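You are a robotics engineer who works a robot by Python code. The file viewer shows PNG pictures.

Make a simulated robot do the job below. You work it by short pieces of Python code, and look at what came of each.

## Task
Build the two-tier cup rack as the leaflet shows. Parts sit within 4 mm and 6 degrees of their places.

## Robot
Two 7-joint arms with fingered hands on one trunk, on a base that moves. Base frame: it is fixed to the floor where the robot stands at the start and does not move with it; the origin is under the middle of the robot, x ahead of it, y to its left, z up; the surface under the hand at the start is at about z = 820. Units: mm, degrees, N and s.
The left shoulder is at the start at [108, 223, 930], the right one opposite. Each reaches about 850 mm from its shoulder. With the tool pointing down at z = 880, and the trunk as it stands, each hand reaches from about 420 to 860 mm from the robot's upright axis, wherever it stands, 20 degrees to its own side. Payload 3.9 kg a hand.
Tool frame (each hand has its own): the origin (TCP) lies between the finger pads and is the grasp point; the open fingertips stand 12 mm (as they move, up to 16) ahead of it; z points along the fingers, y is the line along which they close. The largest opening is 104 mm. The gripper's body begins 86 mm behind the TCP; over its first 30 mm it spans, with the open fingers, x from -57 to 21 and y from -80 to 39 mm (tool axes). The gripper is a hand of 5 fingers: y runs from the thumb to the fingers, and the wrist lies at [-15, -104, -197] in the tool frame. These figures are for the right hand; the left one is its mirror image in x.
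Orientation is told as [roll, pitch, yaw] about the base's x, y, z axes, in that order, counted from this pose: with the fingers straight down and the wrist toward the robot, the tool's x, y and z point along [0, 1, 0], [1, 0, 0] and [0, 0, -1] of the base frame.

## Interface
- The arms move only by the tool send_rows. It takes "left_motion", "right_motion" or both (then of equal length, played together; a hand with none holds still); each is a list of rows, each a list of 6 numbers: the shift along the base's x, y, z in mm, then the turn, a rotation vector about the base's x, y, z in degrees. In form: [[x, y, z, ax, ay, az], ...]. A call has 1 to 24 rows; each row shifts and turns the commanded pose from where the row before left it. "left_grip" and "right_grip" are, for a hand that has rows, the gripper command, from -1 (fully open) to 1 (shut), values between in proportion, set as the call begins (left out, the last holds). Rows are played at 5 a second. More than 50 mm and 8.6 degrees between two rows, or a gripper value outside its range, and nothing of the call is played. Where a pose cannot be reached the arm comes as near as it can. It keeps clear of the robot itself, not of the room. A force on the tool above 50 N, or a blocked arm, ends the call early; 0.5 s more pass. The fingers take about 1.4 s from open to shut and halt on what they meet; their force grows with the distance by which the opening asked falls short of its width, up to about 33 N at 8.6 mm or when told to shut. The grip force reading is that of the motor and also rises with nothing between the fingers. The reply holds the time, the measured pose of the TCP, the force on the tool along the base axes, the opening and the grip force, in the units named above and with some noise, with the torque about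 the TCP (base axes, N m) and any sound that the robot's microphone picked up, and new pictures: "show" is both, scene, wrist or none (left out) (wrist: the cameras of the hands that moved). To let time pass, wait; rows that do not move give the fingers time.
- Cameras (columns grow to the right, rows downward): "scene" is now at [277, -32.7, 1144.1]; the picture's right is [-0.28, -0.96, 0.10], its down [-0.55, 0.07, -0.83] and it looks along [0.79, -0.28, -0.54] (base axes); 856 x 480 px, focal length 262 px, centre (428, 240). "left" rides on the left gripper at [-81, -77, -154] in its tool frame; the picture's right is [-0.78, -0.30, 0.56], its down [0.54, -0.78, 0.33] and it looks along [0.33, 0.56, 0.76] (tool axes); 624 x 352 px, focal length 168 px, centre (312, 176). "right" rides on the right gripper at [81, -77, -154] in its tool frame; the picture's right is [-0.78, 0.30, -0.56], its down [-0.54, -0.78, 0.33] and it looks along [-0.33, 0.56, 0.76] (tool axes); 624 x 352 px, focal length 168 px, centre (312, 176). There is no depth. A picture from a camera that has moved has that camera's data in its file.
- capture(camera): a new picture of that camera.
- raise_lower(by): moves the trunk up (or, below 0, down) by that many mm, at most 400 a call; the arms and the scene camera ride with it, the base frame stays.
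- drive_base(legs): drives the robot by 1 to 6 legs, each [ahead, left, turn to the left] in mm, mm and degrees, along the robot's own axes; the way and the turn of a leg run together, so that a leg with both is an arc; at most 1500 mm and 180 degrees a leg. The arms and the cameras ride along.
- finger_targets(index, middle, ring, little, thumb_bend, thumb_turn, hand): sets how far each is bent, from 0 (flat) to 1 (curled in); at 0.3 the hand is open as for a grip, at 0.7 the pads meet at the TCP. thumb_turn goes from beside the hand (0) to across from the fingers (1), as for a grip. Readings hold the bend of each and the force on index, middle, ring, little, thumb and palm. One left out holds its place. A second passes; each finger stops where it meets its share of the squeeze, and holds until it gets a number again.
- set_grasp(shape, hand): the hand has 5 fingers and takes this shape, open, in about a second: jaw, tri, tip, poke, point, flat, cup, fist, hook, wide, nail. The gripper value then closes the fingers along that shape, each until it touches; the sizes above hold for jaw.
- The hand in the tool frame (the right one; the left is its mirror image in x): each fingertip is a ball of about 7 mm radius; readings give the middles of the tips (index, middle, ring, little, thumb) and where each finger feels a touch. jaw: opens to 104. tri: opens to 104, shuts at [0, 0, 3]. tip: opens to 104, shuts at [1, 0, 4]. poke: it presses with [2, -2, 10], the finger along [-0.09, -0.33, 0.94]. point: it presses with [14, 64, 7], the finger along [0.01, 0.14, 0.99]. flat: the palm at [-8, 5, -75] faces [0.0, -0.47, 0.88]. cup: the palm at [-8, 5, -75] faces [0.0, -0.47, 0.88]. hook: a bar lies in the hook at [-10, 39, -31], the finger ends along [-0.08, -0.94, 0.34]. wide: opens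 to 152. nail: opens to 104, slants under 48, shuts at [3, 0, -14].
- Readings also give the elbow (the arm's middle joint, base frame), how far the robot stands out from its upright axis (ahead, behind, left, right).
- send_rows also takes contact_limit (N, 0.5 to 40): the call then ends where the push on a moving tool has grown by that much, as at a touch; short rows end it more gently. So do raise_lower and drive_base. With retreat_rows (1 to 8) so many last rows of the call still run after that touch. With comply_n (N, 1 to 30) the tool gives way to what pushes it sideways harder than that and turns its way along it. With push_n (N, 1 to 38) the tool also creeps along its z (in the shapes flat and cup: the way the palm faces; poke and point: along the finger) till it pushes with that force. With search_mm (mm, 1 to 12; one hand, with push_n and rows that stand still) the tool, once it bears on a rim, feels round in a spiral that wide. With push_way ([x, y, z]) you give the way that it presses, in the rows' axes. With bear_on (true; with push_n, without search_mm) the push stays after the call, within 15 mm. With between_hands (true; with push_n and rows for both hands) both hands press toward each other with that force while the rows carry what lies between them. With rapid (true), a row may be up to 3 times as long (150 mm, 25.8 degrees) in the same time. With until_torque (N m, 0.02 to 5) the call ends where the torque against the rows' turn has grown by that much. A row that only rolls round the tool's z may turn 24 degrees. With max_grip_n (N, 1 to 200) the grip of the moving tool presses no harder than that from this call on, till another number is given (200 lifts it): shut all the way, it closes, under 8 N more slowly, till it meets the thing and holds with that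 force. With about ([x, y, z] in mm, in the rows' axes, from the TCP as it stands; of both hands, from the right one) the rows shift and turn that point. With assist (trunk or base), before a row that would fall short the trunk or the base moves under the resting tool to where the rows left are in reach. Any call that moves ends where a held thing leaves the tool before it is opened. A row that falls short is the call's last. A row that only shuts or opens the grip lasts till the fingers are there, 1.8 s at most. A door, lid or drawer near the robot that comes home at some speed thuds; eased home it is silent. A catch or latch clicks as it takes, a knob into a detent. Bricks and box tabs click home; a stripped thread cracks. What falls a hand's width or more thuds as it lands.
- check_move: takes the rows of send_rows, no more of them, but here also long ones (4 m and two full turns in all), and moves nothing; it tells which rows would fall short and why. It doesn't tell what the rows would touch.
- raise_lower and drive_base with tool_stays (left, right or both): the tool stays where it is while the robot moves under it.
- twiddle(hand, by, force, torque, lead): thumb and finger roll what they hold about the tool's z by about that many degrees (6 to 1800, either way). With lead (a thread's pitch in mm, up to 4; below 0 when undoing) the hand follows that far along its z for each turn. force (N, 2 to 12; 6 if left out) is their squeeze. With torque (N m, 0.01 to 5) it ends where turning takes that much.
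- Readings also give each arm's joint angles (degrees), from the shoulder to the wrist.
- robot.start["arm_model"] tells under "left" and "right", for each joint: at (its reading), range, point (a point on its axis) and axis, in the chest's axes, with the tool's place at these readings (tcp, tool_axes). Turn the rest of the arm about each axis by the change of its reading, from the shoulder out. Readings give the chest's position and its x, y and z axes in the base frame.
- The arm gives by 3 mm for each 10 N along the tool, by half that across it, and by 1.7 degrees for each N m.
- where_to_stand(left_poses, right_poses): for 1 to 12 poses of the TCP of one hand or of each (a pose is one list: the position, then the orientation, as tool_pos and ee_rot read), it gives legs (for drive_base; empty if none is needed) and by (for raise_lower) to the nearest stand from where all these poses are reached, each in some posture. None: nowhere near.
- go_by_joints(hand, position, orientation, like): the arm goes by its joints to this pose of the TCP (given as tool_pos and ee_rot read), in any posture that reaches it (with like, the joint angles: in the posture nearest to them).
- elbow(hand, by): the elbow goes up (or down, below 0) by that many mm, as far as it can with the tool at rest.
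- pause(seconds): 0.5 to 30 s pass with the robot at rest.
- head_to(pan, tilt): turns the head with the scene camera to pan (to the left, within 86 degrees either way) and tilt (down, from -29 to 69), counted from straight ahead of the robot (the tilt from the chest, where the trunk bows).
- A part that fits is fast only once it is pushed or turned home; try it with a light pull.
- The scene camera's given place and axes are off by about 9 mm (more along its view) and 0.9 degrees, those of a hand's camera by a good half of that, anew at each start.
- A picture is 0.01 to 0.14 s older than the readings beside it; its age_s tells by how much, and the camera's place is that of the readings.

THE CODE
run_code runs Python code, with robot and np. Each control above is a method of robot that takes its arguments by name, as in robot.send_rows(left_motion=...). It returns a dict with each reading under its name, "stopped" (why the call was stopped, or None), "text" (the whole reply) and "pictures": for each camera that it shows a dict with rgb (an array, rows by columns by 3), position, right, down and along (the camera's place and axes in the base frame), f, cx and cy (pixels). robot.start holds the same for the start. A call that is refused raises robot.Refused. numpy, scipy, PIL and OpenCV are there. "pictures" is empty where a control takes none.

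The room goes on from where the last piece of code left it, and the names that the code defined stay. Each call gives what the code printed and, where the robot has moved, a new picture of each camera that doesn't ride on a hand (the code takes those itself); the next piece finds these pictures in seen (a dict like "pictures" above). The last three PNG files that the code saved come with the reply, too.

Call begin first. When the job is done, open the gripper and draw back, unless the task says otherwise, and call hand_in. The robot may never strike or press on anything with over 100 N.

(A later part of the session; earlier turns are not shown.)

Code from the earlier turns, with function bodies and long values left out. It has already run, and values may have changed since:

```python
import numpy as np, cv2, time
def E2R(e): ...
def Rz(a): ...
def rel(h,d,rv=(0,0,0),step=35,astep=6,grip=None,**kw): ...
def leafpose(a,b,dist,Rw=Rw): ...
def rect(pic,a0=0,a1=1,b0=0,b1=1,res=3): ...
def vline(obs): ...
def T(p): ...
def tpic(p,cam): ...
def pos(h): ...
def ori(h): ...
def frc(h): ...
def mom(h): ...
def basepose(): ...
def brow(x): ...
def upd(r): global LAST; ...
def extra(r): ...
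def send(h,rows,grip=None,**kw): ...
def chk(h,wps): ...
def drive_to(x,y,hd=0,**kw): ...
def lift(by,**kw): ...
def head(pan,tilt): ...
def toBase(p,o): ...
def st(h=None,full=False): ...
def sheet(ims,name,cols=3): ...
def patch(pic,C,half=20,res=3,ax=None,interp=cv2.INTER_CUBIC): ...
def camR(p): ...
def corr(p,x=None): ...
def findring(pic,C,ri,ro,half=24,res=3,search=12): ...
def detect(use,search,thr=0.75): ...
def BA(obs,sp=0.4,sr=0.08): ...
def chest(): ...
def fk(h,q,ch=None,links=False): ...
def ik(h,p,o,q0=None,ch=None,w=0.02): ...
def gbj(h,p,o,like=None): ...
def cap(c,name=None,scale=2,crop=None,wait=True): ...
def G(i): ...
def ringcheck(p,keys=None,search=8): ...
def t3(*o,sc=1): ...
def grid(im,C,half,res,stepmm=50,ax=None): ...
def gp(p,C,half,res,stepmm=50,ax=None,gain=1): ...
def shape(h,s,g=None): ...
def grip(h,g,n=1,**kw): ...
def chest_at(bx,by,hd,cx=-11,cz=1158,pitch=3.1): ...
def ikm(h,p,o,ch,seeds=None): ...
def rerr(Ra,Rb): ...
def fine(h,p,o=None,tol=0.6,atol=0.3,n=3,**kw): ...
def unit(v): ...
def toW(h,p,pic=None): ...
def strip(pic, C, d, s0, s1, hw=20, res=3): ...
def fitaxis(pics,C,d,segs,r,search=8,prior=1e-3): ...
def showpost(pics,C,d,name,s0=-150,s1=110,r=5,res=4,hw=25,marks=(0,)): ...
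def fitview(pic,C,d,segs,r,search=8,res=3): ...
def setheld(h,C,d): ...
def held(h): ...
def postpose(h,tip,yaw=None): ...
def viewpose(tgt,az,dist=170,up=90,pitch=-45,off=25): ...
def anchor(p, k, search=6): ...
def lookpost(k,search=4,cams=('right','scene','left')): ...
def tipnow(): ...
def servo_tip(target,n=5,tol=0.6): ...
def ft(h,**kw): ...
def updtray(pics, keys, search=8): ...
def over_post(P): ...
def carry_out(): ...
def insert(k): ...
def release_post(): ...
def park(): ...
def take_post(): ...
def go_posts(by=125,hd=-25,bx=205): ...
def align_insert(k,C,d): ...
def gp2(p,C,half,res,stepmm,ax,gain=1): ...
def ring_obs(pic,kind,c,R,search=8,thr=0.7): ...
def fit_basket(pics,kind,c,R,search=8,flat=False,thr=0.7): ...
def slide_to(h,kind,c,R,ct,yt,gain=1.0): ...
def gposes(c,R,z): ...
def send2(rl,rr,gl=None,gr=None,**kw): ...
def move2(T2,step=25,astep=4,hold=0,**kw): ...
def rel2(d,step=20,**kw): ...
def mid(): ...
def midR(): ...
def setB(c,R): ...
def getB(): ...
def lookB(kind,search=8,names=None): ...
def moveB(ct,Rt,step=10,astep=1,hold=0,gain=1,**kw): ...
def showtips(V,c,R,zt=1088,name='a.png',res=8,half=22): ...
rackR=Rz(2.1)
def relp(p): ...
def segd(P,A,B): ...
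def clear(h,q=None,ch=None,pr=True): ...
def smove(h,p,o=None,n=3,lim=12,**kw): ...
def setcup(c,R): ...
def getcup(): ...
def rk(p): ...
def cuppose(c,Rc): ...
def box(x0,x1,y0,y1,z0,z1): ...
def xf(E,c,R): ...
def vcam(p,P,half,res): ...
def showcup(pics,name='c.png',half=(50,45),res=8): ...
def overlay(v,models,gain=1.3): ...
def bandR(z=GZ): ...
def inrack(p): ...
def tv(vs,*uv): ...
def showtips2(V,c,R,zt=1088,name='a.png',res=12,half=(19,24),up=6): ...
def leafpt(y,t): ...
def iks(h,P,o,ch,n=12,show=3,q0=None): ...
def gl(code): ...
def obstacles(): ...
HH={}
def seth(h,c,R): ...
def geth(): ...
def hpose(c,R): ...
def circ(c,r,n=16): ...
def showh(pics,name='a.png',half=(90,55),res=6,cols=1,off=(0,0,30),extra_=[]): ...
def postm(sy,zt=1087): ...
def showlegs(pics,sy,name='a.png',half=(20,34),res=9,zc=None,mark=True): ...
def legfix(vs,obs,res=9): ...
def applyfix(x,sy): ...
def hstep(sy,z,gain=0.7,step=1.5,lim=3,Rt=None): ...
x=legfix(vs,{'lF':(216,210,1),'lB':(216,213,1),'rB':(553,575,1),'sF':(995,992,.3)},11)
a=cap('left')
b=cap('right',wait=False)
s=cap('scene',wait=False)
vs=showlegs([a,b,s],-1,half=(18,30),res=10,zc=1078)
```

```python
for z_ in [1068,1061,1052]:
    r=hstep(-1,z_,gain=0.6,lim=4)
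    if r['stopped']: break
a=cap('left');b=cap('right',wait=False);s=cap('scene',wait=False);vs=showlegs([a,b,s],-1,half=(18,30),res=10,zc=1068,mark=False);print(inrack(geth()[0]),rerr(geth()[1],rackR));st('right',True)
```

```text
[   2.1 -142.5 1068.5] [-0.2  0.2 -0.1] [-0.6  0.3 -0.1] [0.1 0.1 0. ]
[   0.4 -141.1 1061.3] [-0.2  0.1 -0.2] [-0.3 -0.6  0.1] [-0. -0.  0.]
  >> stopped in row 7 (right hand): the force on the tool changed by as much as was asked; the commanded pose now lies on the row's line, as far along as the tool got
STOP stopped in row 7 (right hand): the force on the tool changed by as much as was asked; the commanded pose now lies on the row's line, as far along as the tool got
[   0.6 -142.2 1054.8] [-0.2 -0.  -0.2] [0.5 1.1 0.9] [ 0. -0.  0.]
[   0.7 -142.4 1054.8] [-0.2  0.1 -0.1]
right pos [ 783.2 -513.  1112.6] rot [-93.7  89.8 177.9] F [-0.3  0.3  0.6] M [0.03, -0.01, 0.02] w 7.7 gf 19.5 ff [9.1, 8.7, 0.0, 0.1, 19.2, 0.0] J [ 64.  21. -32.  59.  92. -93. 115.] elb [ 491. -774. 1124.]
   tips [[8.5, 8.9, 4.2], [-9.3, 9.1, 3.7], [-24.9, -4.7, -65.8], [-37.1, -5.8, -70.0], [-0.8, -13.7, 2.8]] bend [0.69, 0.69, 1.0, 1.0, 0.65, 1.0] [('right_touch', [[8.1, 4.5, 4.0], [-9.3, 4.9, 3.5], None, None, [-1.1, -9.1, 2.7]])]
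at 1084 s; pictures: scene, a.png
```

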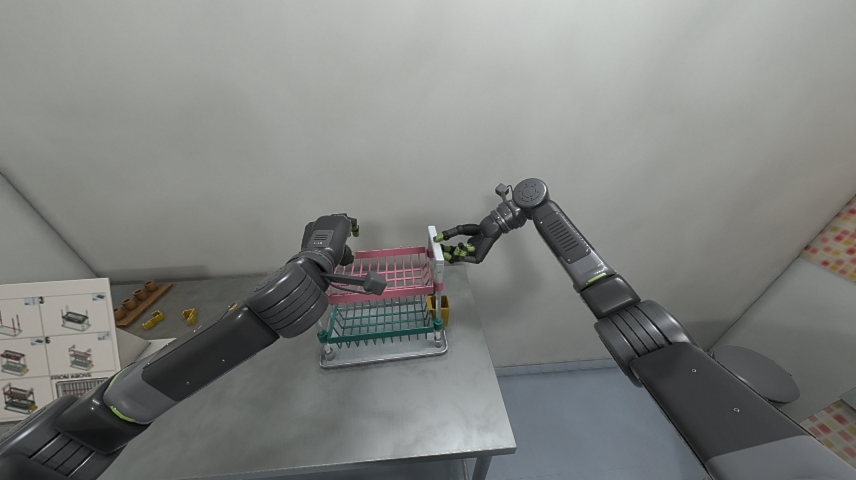

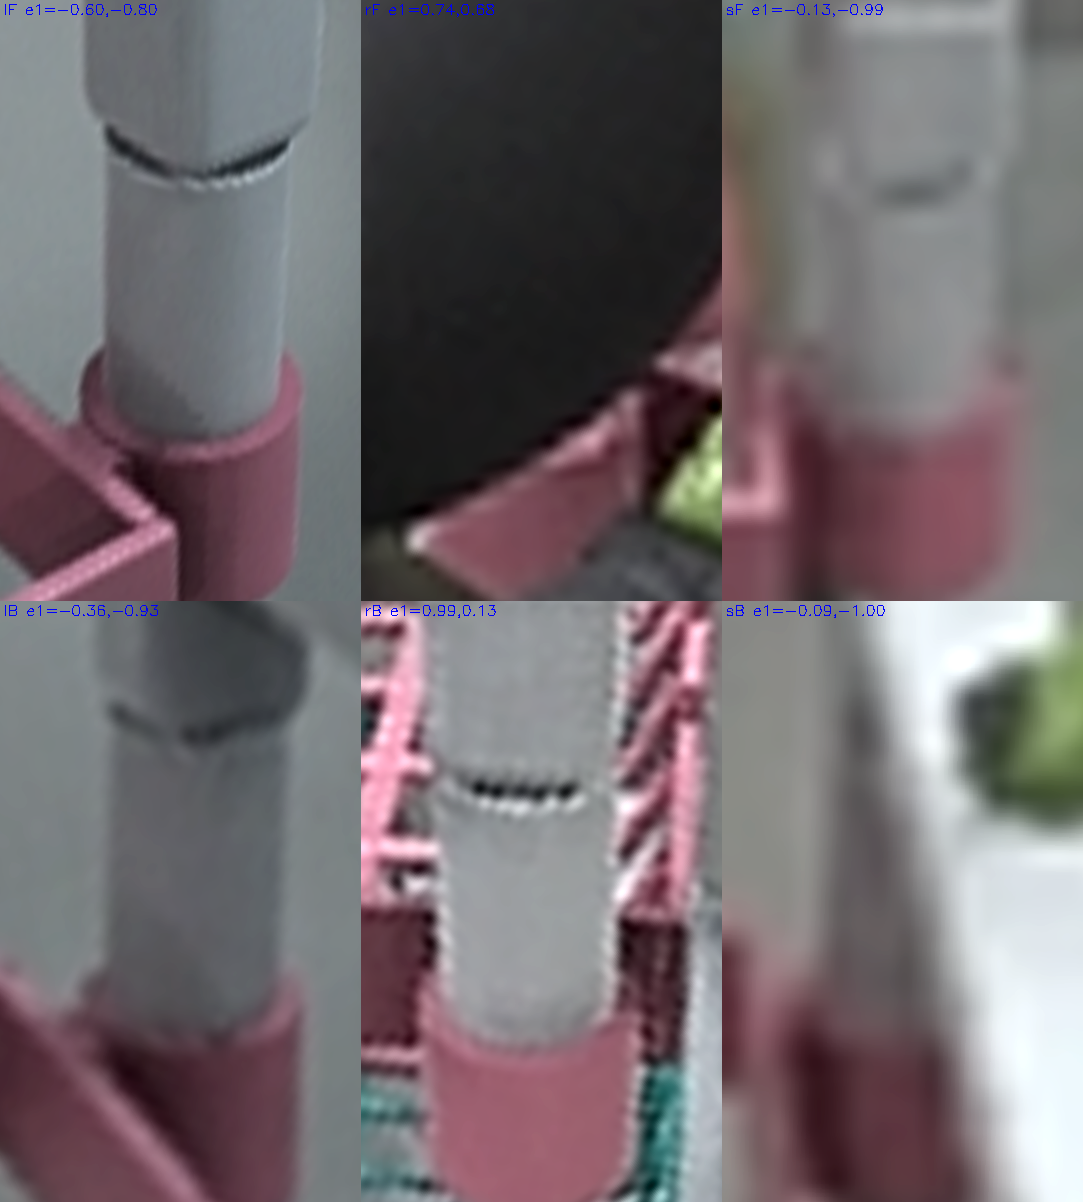

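```python
r=rel('right',[0,0,-9],step=1,contact_limit=10);print(inrack(geth()[0]));st('right',True)
print(r['text'][-700:])
```

```text
[  -1.5 -141.9 1053.3]
right pos [ 781.  -512.7 1111.1] rot [-116.2   89.7  155.6] F [ 1.1  1.6 11.6] M [0.06, 0.04, -0.01] w 6.9 gf 19.6 ff [6.5, 5.3, 0.0, 0.1, 22.5, 0.1] J [ 64.  20. -32.  59.  92. -92. 115.] elb [ 491. -771. 1122.]
   tips [[9.4, 6.8, 2.4], [-8.8, 8.6, 3.3], [-24.9, -4.7, -65.8], [-37.1, -5.8, -70.0], [-1.1, -16.3, 3.2]] bend [0.7, 0.7, 1.0, 1.0, 0.64, 1.0] [('right_touch', [[9.0, 3.2, 2.4], [-8.5, 2.4, 2.7], None, None, [0.0, -11.0, 2.4]])]
right_finger forces: [6.5, 5.3, 0.0, 0.1, 22.5, 0.1]
right_fingertips: [[9.4, 6.8, 2.4], [-8.8, 8.6, 3.3], [-24.9, -4.7, -65.8], [-37.1, -5.8, -70.0], [-1.1, -16.3, 3.2]]
right_touch: [[9.0, 3.2, 2.4], [-8.5, 2.4, 2.7], -, -, [0.0, -11.0, 2.4]]
right_joint angles: [63.6, 20.3, -32.0, 58.8, 91.8, -92.5, 114.9]
right_elbow: [221.2, -886.9, 1121.5]
right joints allow a turn about the tool's z of: [30.0, -170.0]
trunk travel left (down, up): [-360.0, 31.0]
robot x, y, heading: [41.3, -485.6, -18.4]
stands out: [629.0, 327.0, 487.0, 400.0]
chest position: [16.1, -475.1, 1245.4]
chest axes: [[0.9482, -0.3177, -0.0053], [0.3177, 0.9482, -0.0005], [0.0052, -0.0012, 1.0]]
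head pan, tilt: [-5.1, 32.9]
at 1086 s; pictures: scene
```

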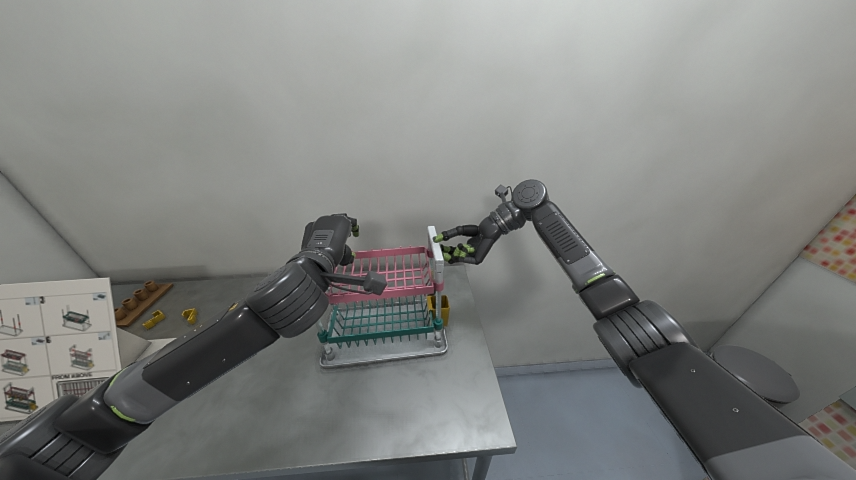

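```python
r=rel('right',[0,0,-8],step=1,contact_limit=10);print(inrack(geth()[0]),frc('right'))
c_=geth()[0]
r=hstep(-1,1055.5,gain=0.6,lim=40);st('right')
r=hstep(-1,1060,gain=0.6,step=1,lim=2.5);st('right')
a=cap('left');b=cap('right',wait=False);s=cap('scene',wait=False);vs=showlegs([a,b,s],-1,half=(18,30),res=10,zc=1068,mark=False)
```

```text
[   0.4 -140.8 1048.5] [ 2.  -0.6 18.4]
[  -1.  -141.1 1050.3] [-0.  -0.3  0.1] [-0.8  0.4  8.8] [ 0.1  0.  -0. ]
right pos [ 781.7 -511.5 1108.2] rot [ -71.5   89.4 -160.1] F [-0.8  0.4  8.8] M [0.12, 0.01, -0.04] w 6.1 gf 19.3 ff [6.4, 6.2, 0.1, 0.0, 21.0, 0.1] J [ 63.  20. -32.  59.  91. -92. 116.] elb [ 489. -774. 1120.]
[  -1.1 -144.3 1056. ] [ 0.3 -0.   0.2] [ 0.3  1.3 -0.8] [0. 0. 0.]
right pos [ 781.4 -514.4 1113.9] rot [ -30.8   89.4 -119.5] F [ 0.3  1.3 -0.8] M [0.01, 0.04, 0.04] w 6.2 gf 20.0 ff [10.5, 9.4, 0.1, 0.0, 19.1, 0.0] J [ 64.  21. -32.  60.  91. -93. 116.] elb [ 488. -774. 1126.]
at 1092 s; pictures: scene, a.png
```

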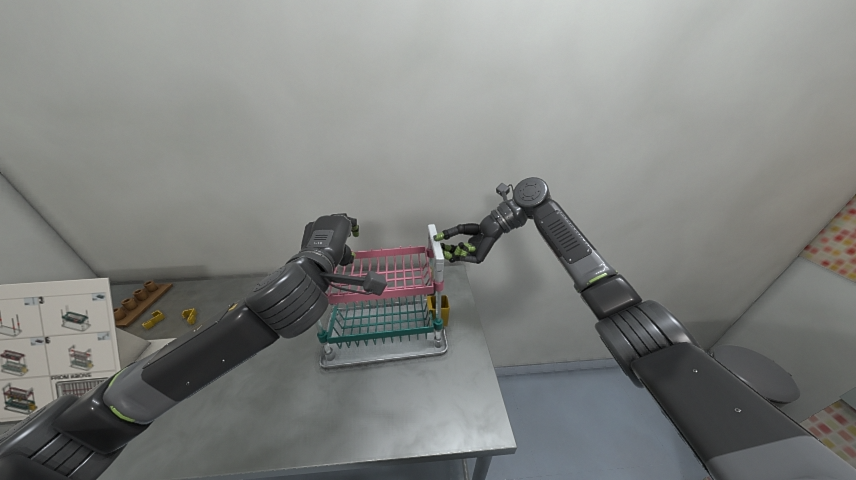

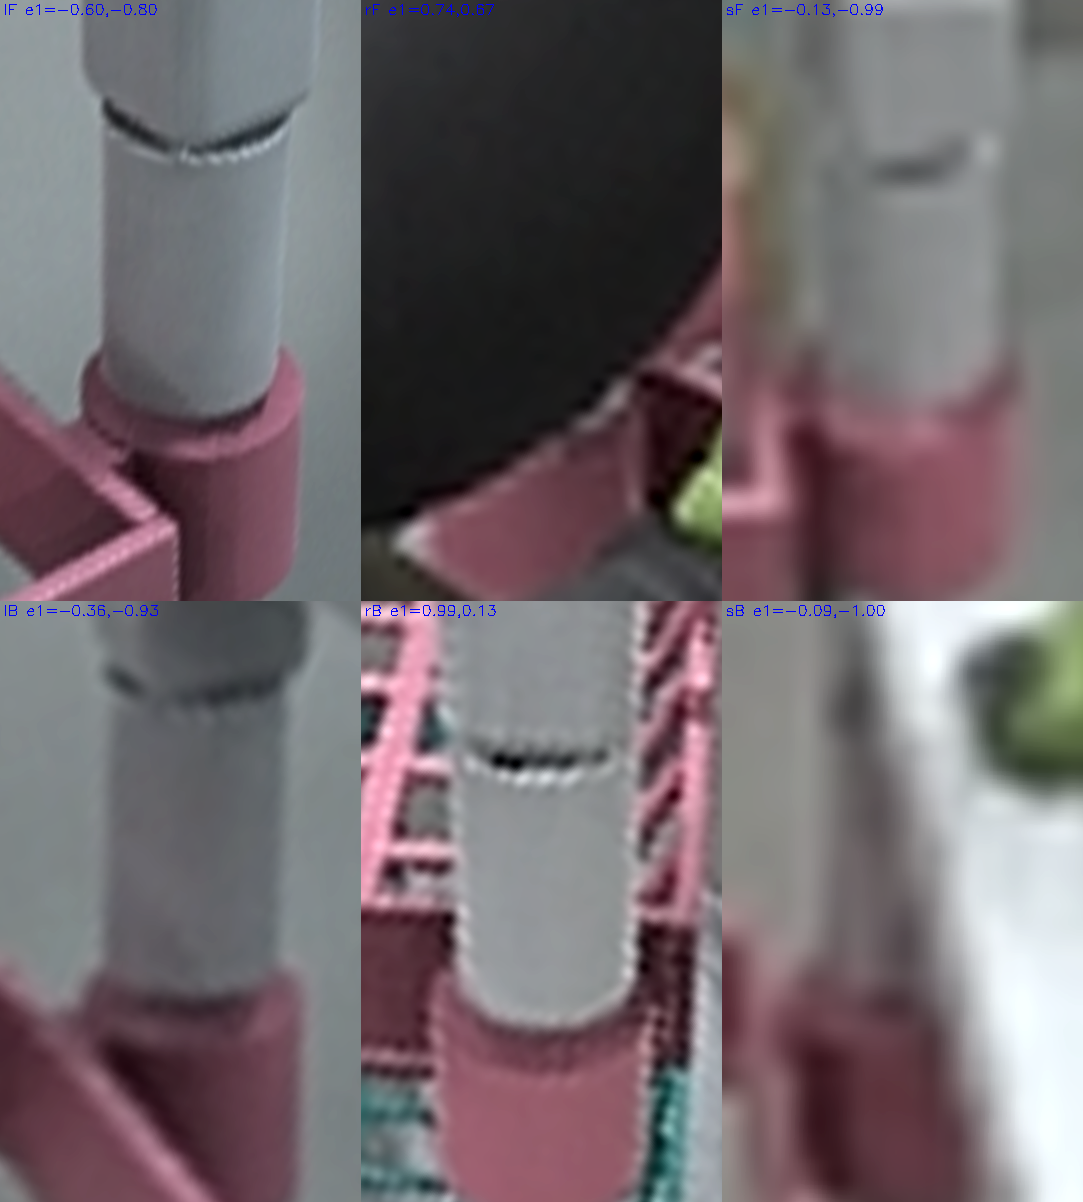

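```python
r=rel('right',[0.5,1,-7],step=1,contact_limit=3);print(inrack(geth()[0]),frc('right'))
grip('right',0.45,5);st('right',True)
r=rel('right',rackR@[0,-50,2],step=6,contact_limit=2.5);st('right')
HND=[-1]
a=cap('left','l.png');b=cap('right',wait=False);s=cap('scene',wait=False);vs=showlegs([a,b,s],-1,half=(18,30),res=10,zc=1068,mark=False)
```

```text
>> stopped in row 6 (right hand): the force on the tool changed by as much as was asked; the commanded pose now lies on the row's line, as far along as the tool got
STOP stopped in row 6 (right hand): the force on the tool changed by as much as was asked; the commanded pose now lies on the row's line, as far along as the tool got
[  -0.6 -142.3 1051.7] [-1.3  0.8  1.6]
right pos [ 782.7 -514.2 1109.1] rot [ -31.7   89.3 -120.6] F [0.1 0.8 0. ] M [0.03, 0.02, -0.03] w 28.7 gf 0.0 ff [0.1, 0.0, 0.1, 0.1, 0.1, 0.1] J [ 63.  21. -32.  60.  91. -93. 116.] elb [ 490. -775. 1119.]
   tips [[8.6, 20.7, 4.4], [-8.2, 21.1, 4.2], [-25.1, -6.4, -55.2], [-36.9, -7.4, -61.8], [0.5, -22.5, 2.5]] bend [0.59, 0.59, 0.95, 0.96, 0.58, 1.0] []
right pos [ 784.3 -564.8 1112. ] rot [ -34.5   89.3 -123.2] F [-0.3  0.7  0.6] M [0.02, 0.04, 0.01] w 28.7 gf 0.1 ff [0.0, 0.1, 0.0, 0.0, 0.1, 0.1] J [ 64.  24. -30.  56.  93. -96. 111.] elb [ 488. -795. 1129.]
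at 1099 s; pictures: scene, l.png, a.png
```

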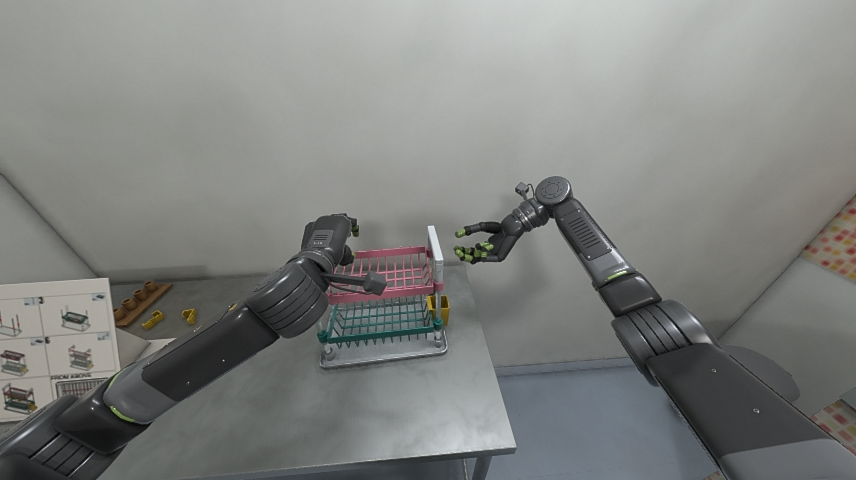

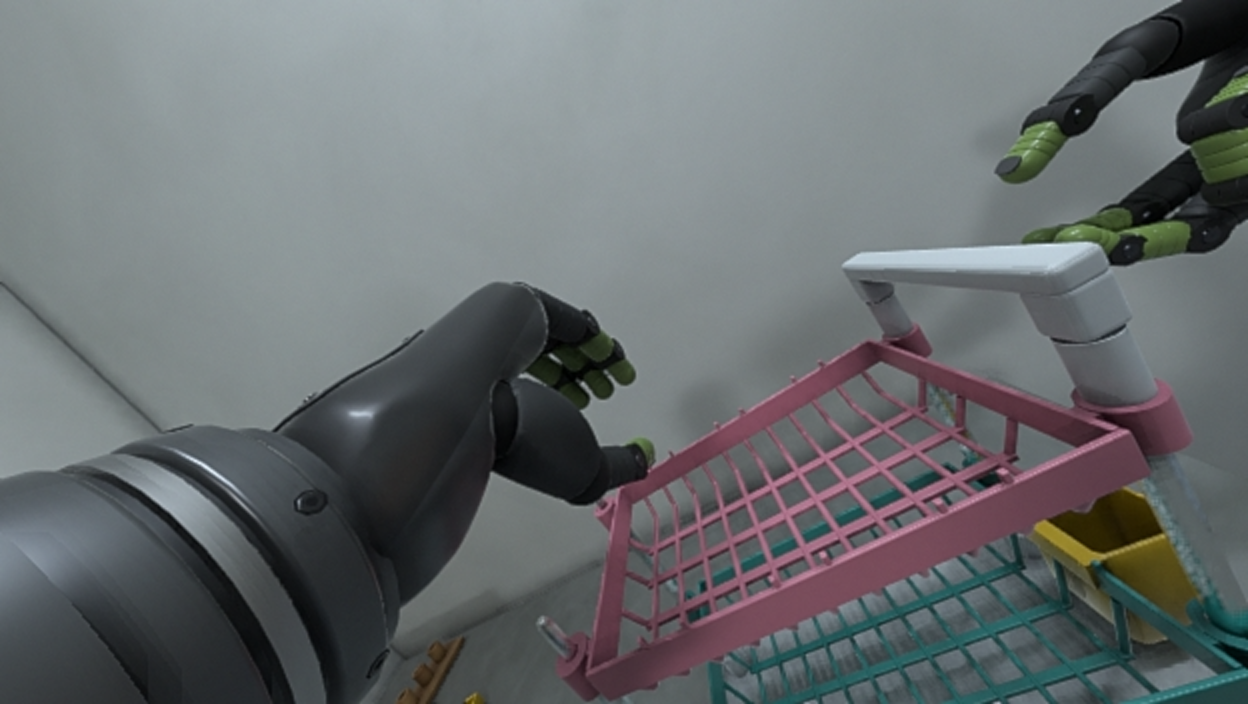

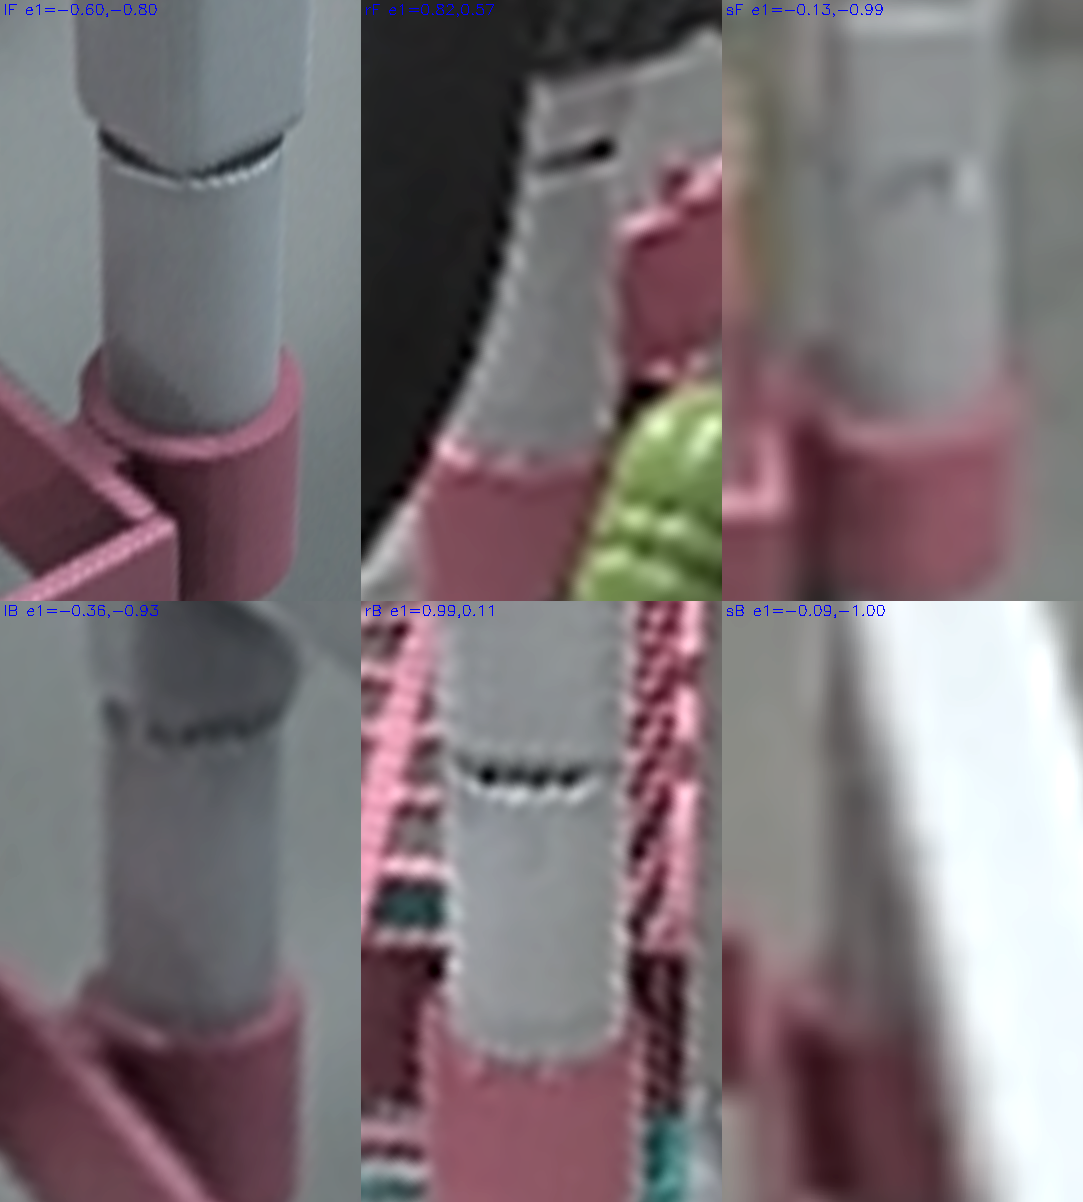

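```python
ok=smove('right',[740,-610,1190],None,2) and smove('right',[640,-640,1200],[0,-15,30],4)
ok=ok and smove('left',[650,-230,1190],[0,-25,-20],3)
if ok:
    drive_to(70,-447,0);drive_to(70,0,0);head(15,45)
st();clear('left');clear('right')
```

```text
ok [ 738.7 -610.  1188.6] ('bands', 'hand', 167)
ok [ 640.  -641.5 1201.2] ('bands', 'hand', 209)
ok [ 649.4 -229.3 1190.8] ('posts', 'hand', 174)
base [  73.3 -446.5    0. ]
base [69.   5.  -0.1]
left pos [ 525.3  220.1 1190.6] rot [  0.  -25.  -19.9] F [0.5 0.2 0.6] M [0.03, 0.01, -0.02] w 30.5 gf 0.1 ff [0.0, 0.0, 0.0, 0.0, 0.0, 0.0] J [ 63.  67. -40. 131.  59. -66.  41.] elb [ 211.  524. 1196.]
right pos [ 514.6 -189.6 1201.7] rot [ -0.1 -14.9  30.1] F [1.3 0.2 0.6] M [-0.04, 0.01, -0.02] w 28.7 gf 0.1 ff [0.1, 0.0, 0.1, 0.0, 0.0, 0.0] J [ 67.  56. -35. 123.  73. -80.  26.] elb [ 259. -486. 1186.]
left clear [('posts', 'hand', 517), ('bands', 'hand', 535), ('leaf', 'hand', 309), ('wallL', 'fore', 74), ('wallB', 'hand', 564)]
right clear [('posts', 'hand', 260), ('bands', 'hand', 272), ('leaf', 'hand', 512), ('wallL', 'cam', 809), ('wallB', 'hand', 556)]
at 1117 s; pictures: scene
```

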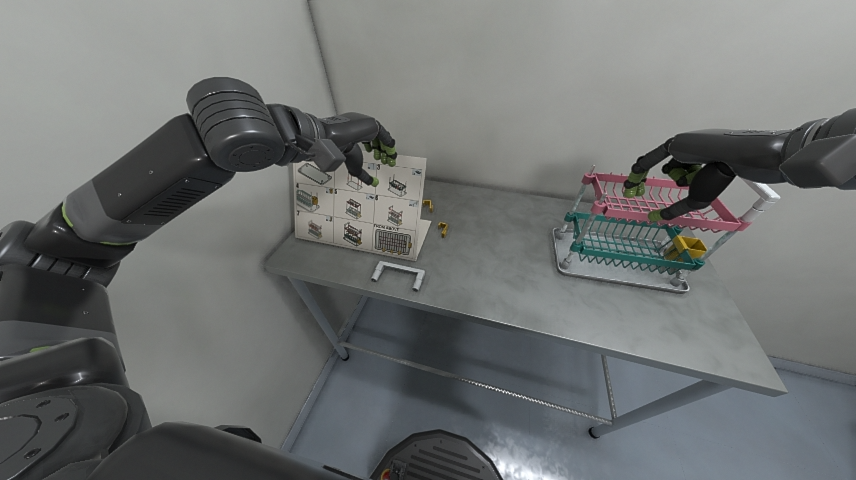

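```python
shape('left','tri',0.2)
ok=smove('left',[550,176,1000],[0,0,-88],3,lim=30) and smove('left',[555,176,900],[0,0,-90],2,lim=30)
a=cap('left','l.png');s=cap('scene',wait=False)
sheet([gp(p,np.array([565,238,837.]),(100,65),6,20,gain=1.2) for p in (a,s)],'a.png',1);st('left',True);clear('left')
```

```text
ok [ 549.9  176.7 1000.8] ('leaf', 'hand', 152)
ok [554.3 177.3 899.5] ('leaf', 'hand', 94)
left pos [554.4 177.4 899.6] rot [ -0.1   0.2 -89.7] F [ 0.2 -0.2 -0.9] M [-0.03, -0.0, 0.02] w 41.5 gf 0.0 ff [0.0, 0.1, 0.1, 0.1, 0.2, 0.0] J [ 54.  40. -58.  79.  95. -73. -63.] elb [ 300.  424. 1102.]
   tips [[-9.9, 28.7, 3.6], [8.5, 28.3, 3.9], [24.9, -7.5, -55.2], [36.2, -8.8, -62.1], [0.0, -29.5, 3.1]] bend [0.54, 0.54, 0.95, 0.96, 0.54, 1.0] []
left clear [('posts', 'hand', 393), ('bands', 'hand', 407), ('leaf', 'hand', 94), ('wallL', 'fore', 174), ('wallB', 'fore2', 470)]
at 1126 s; pictures: scene, l.png, a.png
```

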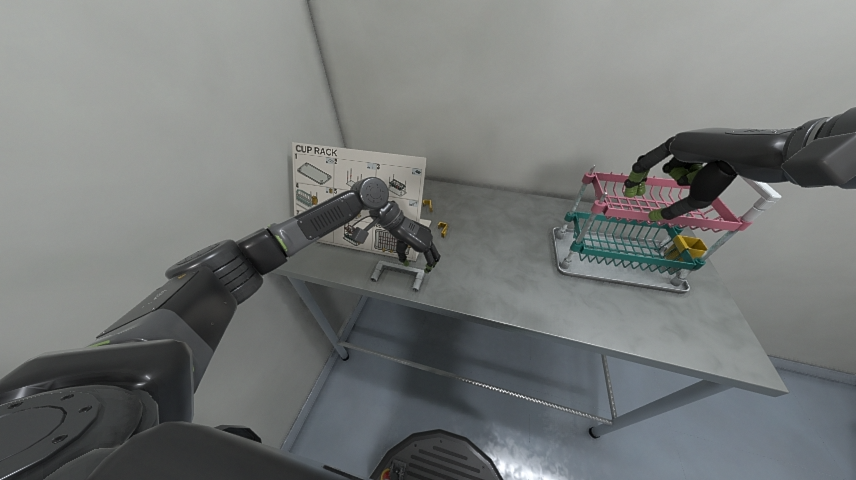

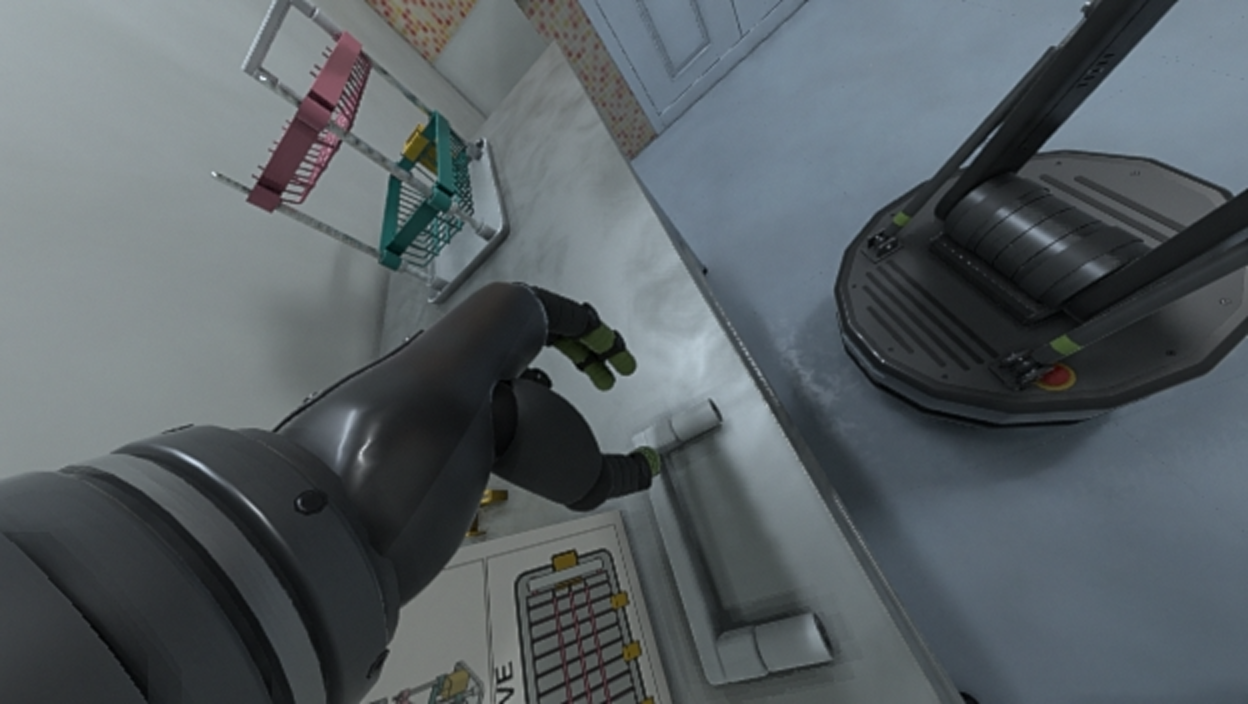

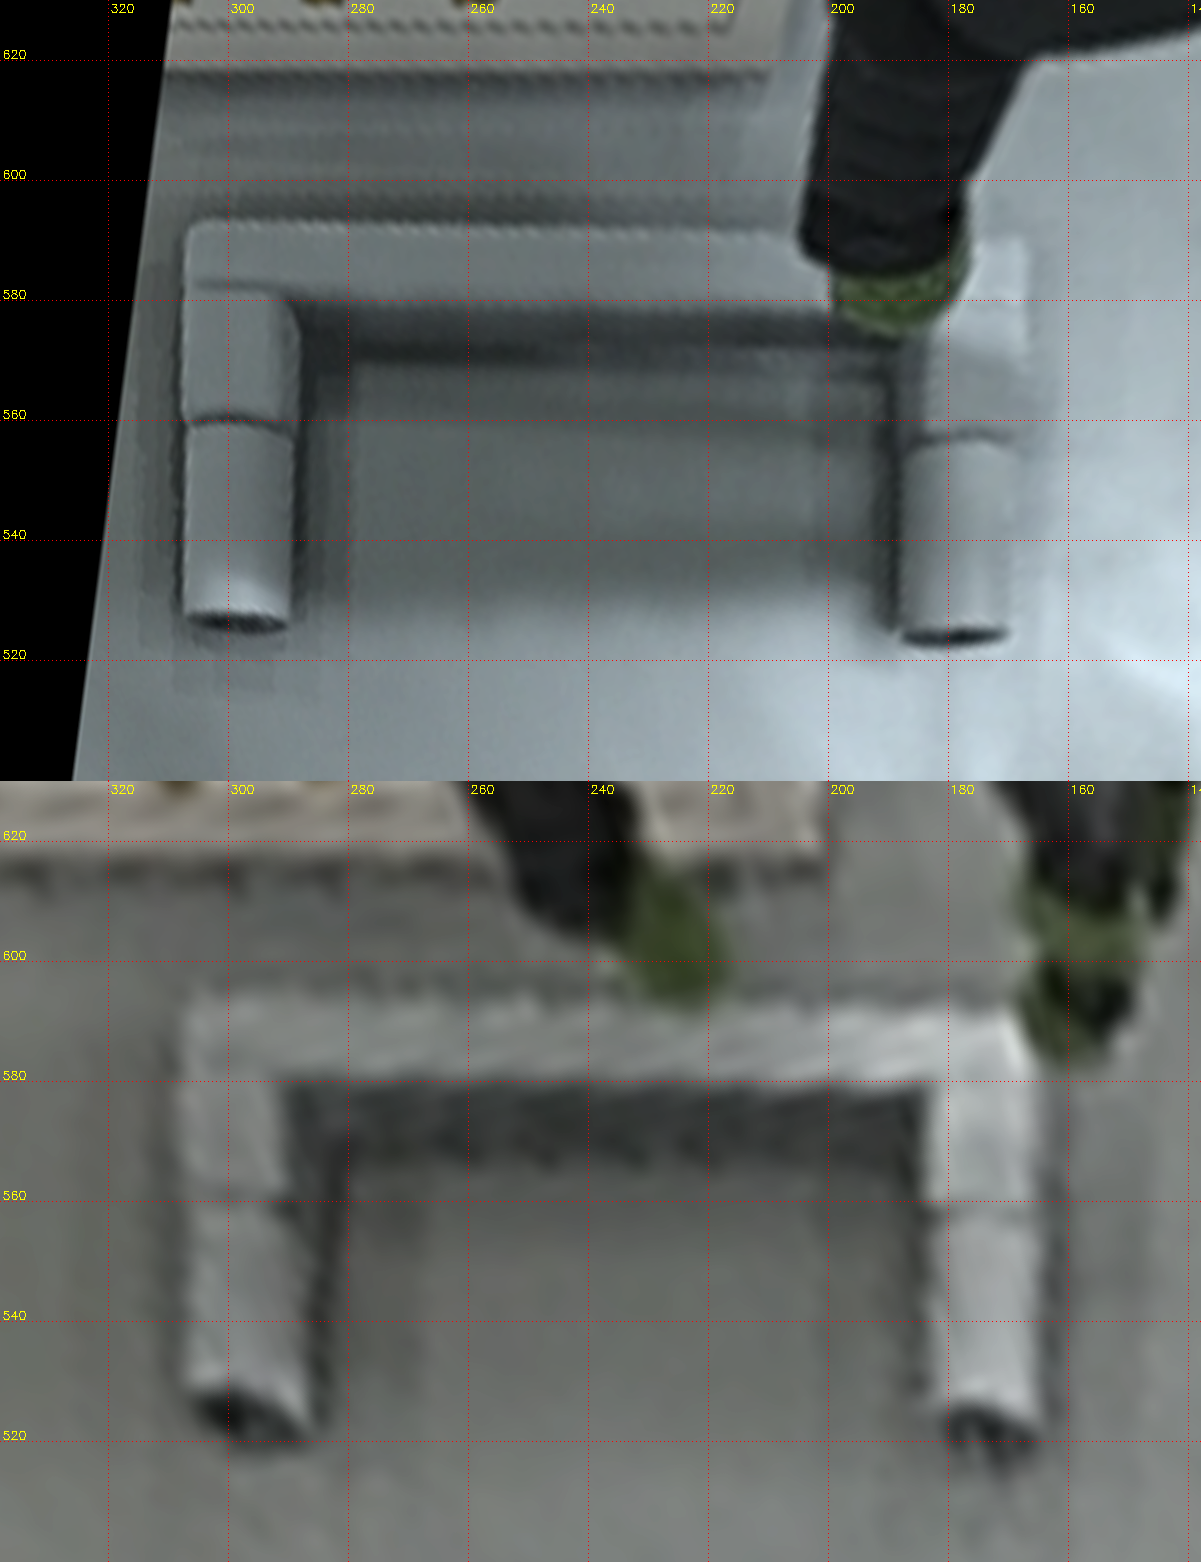

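```python
fine('left',[566.5,175.3,860],[0,0,-91],n=2)
r=rel('left',[0,0,-30],step=2.5,contact_limit=2.5);st('left',True)
p_=pos('left');rel('left',[0,0,1.0])
grip('left',1,6,max_grip_n=20);st('left',True)
seth('left',[585.8-59,237.5,829],E2R([0,0,178.8])@np.array([[1,0,0],[0,0,-1],[0,1,0.]]))
rel('left',[-3,0,14],step=4)
a=cap('left');s=cap('scene',wait=False);showh([a,s]);st('left',True)
```

```text
>> stopped in row 12 (left hand): the force on the tool changed by as much as was asked; the commanded pose now lies on the row's line, as far along as the tool got
STOP stopped in row 12 (left hand): the force on the tool changed by as much as was asked; the commanded pose now lies on the row's line, as far along as the tool got
left pos [567.8 176.2 832.8] rot [  0.2   0.3 -90.8] F [ 0.5 -0.   0.4] M [0.03, 0.01, 0.01] w 41.9 gf 0.0 ff [0.4, 0.3, 0.1, 0.0, 0.1, 0.0] J [ 51.  34. -59.  67.  94. -70. -73.] elb [ 304.  396. 1076.]
   tips [[-9.9, 28.7, 3.6], [8.5, 28.3, 3.9], [24.9, -7.5, -55.2], [36.2, -8.8, -62.1], [0.0, -29.5, 3.1]] bend [0.54, 0.54, 0.95, 0.96, 0.54, 1.0] [('left_touch', [[-12.9, 27.8, 12.2], [12.8, 26.8, 11.9], None, None, None])]
left pos [567.2 173.9 831.9] rot [  0.2   0.2 -90.8] F [-0.3  0.4 -0.4] M [-0.0, 0.01, -0.02] w 11.0 gf 19.7 ff [9.2, 9.6, 0.0, 0.1, 18.8, 0.1] J [ 51.  34. -59.  67.  93. -70. -73.] elb [ 307.  396. 1075.]
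   tips [[-8.3, 12.5, 3.7], [8.8, 11.4, 3.6], [25.6, -6.4, -64.6], [36.3, -6.9, -70.2], [0.0, -14.9, 2.8]] bend [0.66, 0.66, 1.0, 1.0, 0.64, 1.0] [('left_touch', [[-8.0, 7.4, 3.7], [8.3, 8.8, 4.4], None, None, [-0.5, -9.8, 3.1]])]
left pos [564.7 173.  845.8] rot [  0.2   0.2 -90.8] F [ 0.4  0.6 -1. ] M [-0.05, 0.0, 0.0] w 11.0 gf 20.0 ff [9.2, 9.5, 0.0, 0.0, 18.7, 0.0] J [ 51.  35. -58.  70.  93. -70. -71.] elb [ 306.  403. 1080.]
   tips [[-8.3, 12.5, 3.7], [8.8, 11.4, 3.6], [24.5, -5.5, -64.8], [37.4, -6.0, -71.1], [0.0, -14.9, 2.8]] bend [0.66, 0.66, 1.0, 1.0, 0.64, 1.0] [('left_touch', [[-7.8, 8.1, 3.0], [7.0, 7.9, 3.9], None, None, [0.5, -10.5, 3.3]])]
at 1136 s; pictures: scene, a.png
```

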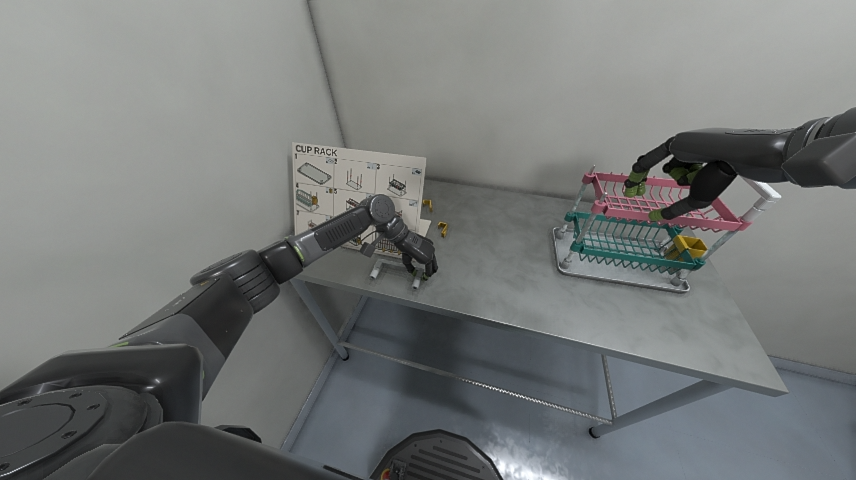

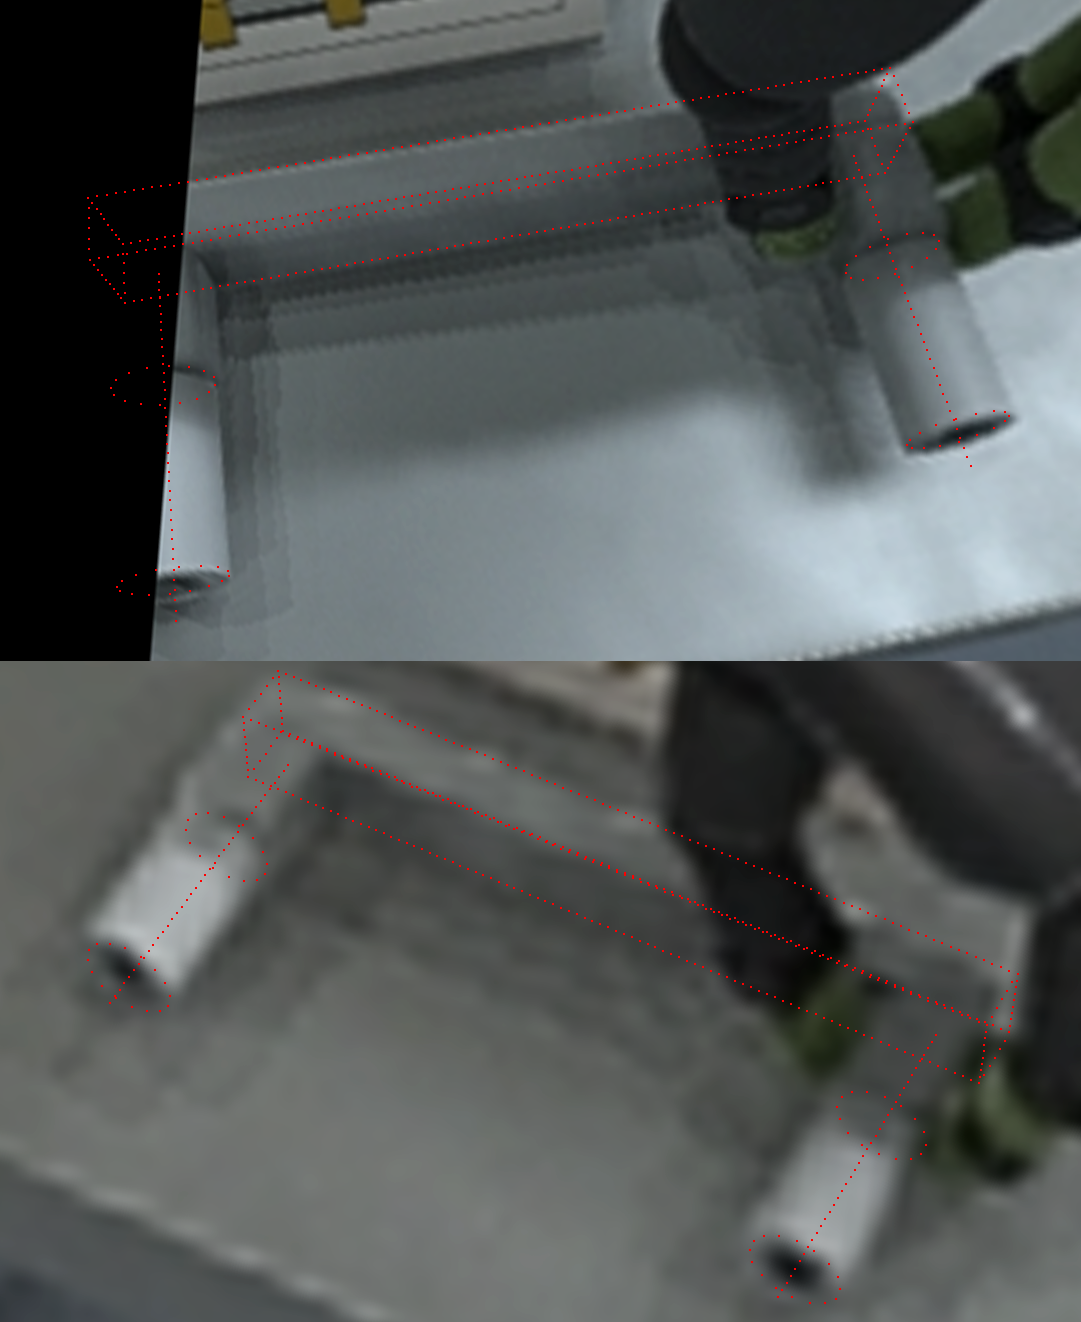

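```python
z_=pos('left')[2]+4
chk('left',[([570,20,z_],[0,0,-91]),([680,20,z_],[0,0,-70]),([680,30,z_],[0,0,30])])
ok=smove('left',[570,20,z_],[0,0,-91],2,lim=25,step=20) and smove('left',[680,20,z_],[0,0,-70],2,lim=25,step=20) and smove('left',[680,30,z_],[0,0,30],4,lim=25,astep=4)
if ok:
    r=rel('left',[0,0,-22],step=2,contact_limit=2);st('left',True)
    grip('left',0.2,5);c_,R_=geth()
    rel('left',[0,0,60],step=10,contact_limit=3)
    bc=c_+R_@[0,0,59];print(bc,R_.round(2))
    smove('left',[bc[0],bc[1],900],[0,0,-60],3)
    a=cap('left','l.png');s=cap('scene',wait=False)
    sheet([gp(p,np.array([640,-10,837.]),(100,90),5,20,gain=1.2) for p in (a,s)],'a.png',2)
```

```text
every row is in reach
ok [568.5  21.  850.6] ('leaf', 'fore2', 117)
ok [680.7  21.2 850.2] ('leaf', 'fore2', 68)
ok [680.3  29.7 850. ] ('leaf', 'hand', 127)
  >> stopped in row 11 (left hand): the force on the tool changed by as much as was asked; the commanded pose now lies on the row's line, as far along as the tool got
STOP stopped in row 11 (left hand): the force on the tool changed by as much as was asked; the commanded pose now lies on the row's line, as far along as the tool got
left pos [680.2  29.5 833.1] rot [ 0.2  0.  30.3] F [-0.4 -0.3  0.6] M [0.0, 0.02, -0.02] w 11.9 gf 19.9 ff [9.9, 10.0, 0.1, 0.0, 20.0, 0.0] J [ 59.  -2. -71.  48.  17. -76.  84.] elb [ 365.  200. 1082.]
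   tips [[-9.3, 12.1, 4.5], [9.0, 12.3, 4.4], [24.5, -5.5, -64.8], [37.4, -6.0, -71.1], [0.5, -15.6, 3.4]] bend [0.66, 0.67, 1.0, 1.0, 0.64, 1.0] [('left_touch', [[-9.2, 8.9, 4.0], [9.3, 7.7, 4.0], None, None, [-0.5, -9.9, 3.2]])]
[617.5  13.3 829.8] [[ 0.9  0.  -0.5]
 [ 0.5  0.   0.9]
 [ 0.  -1.   0. ]]
ok [616.6  14.4 898.8] ('leaf', 'hand', 148)
at 1161 s; pictures: scene, l.png
```

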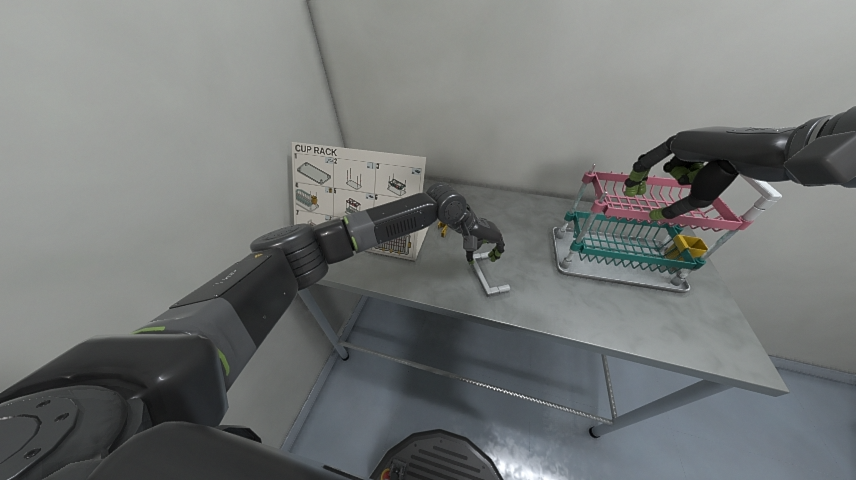

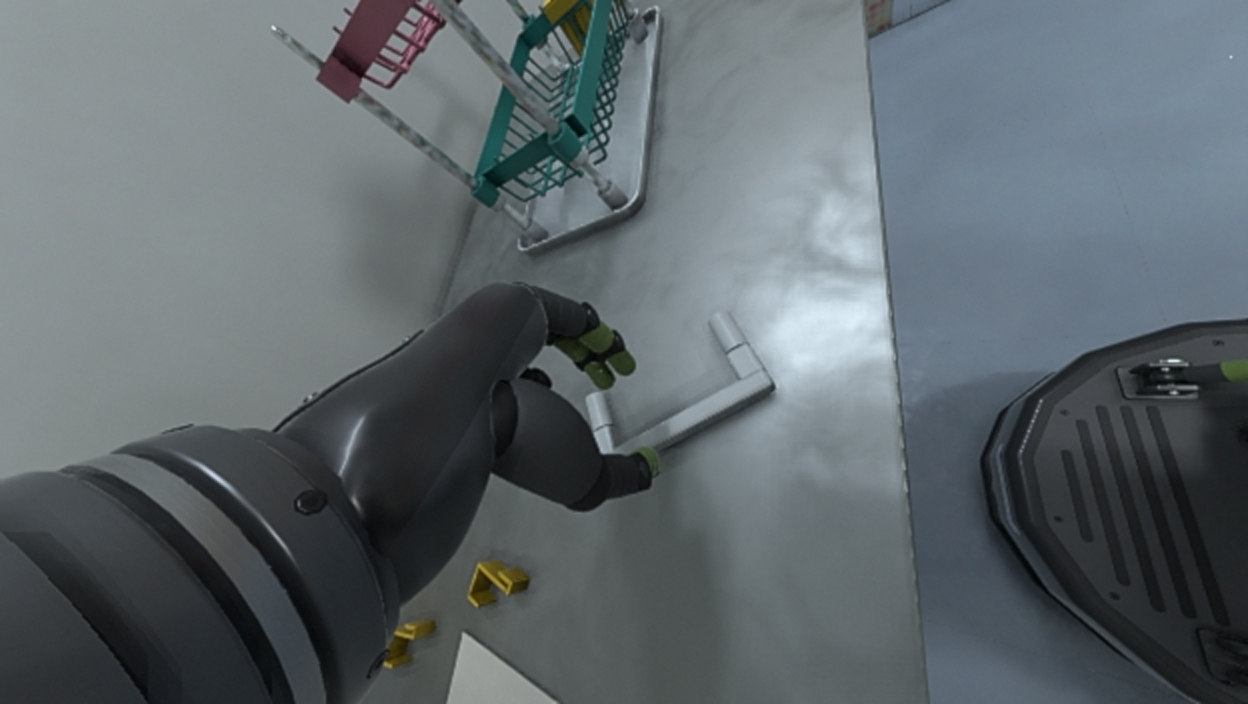

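```python
seth('left',c_,R_)
vs=showh([a,s],'b.png',half=(100,60),res=6)
```

```text
at 1161 s; pictures: b.png
```

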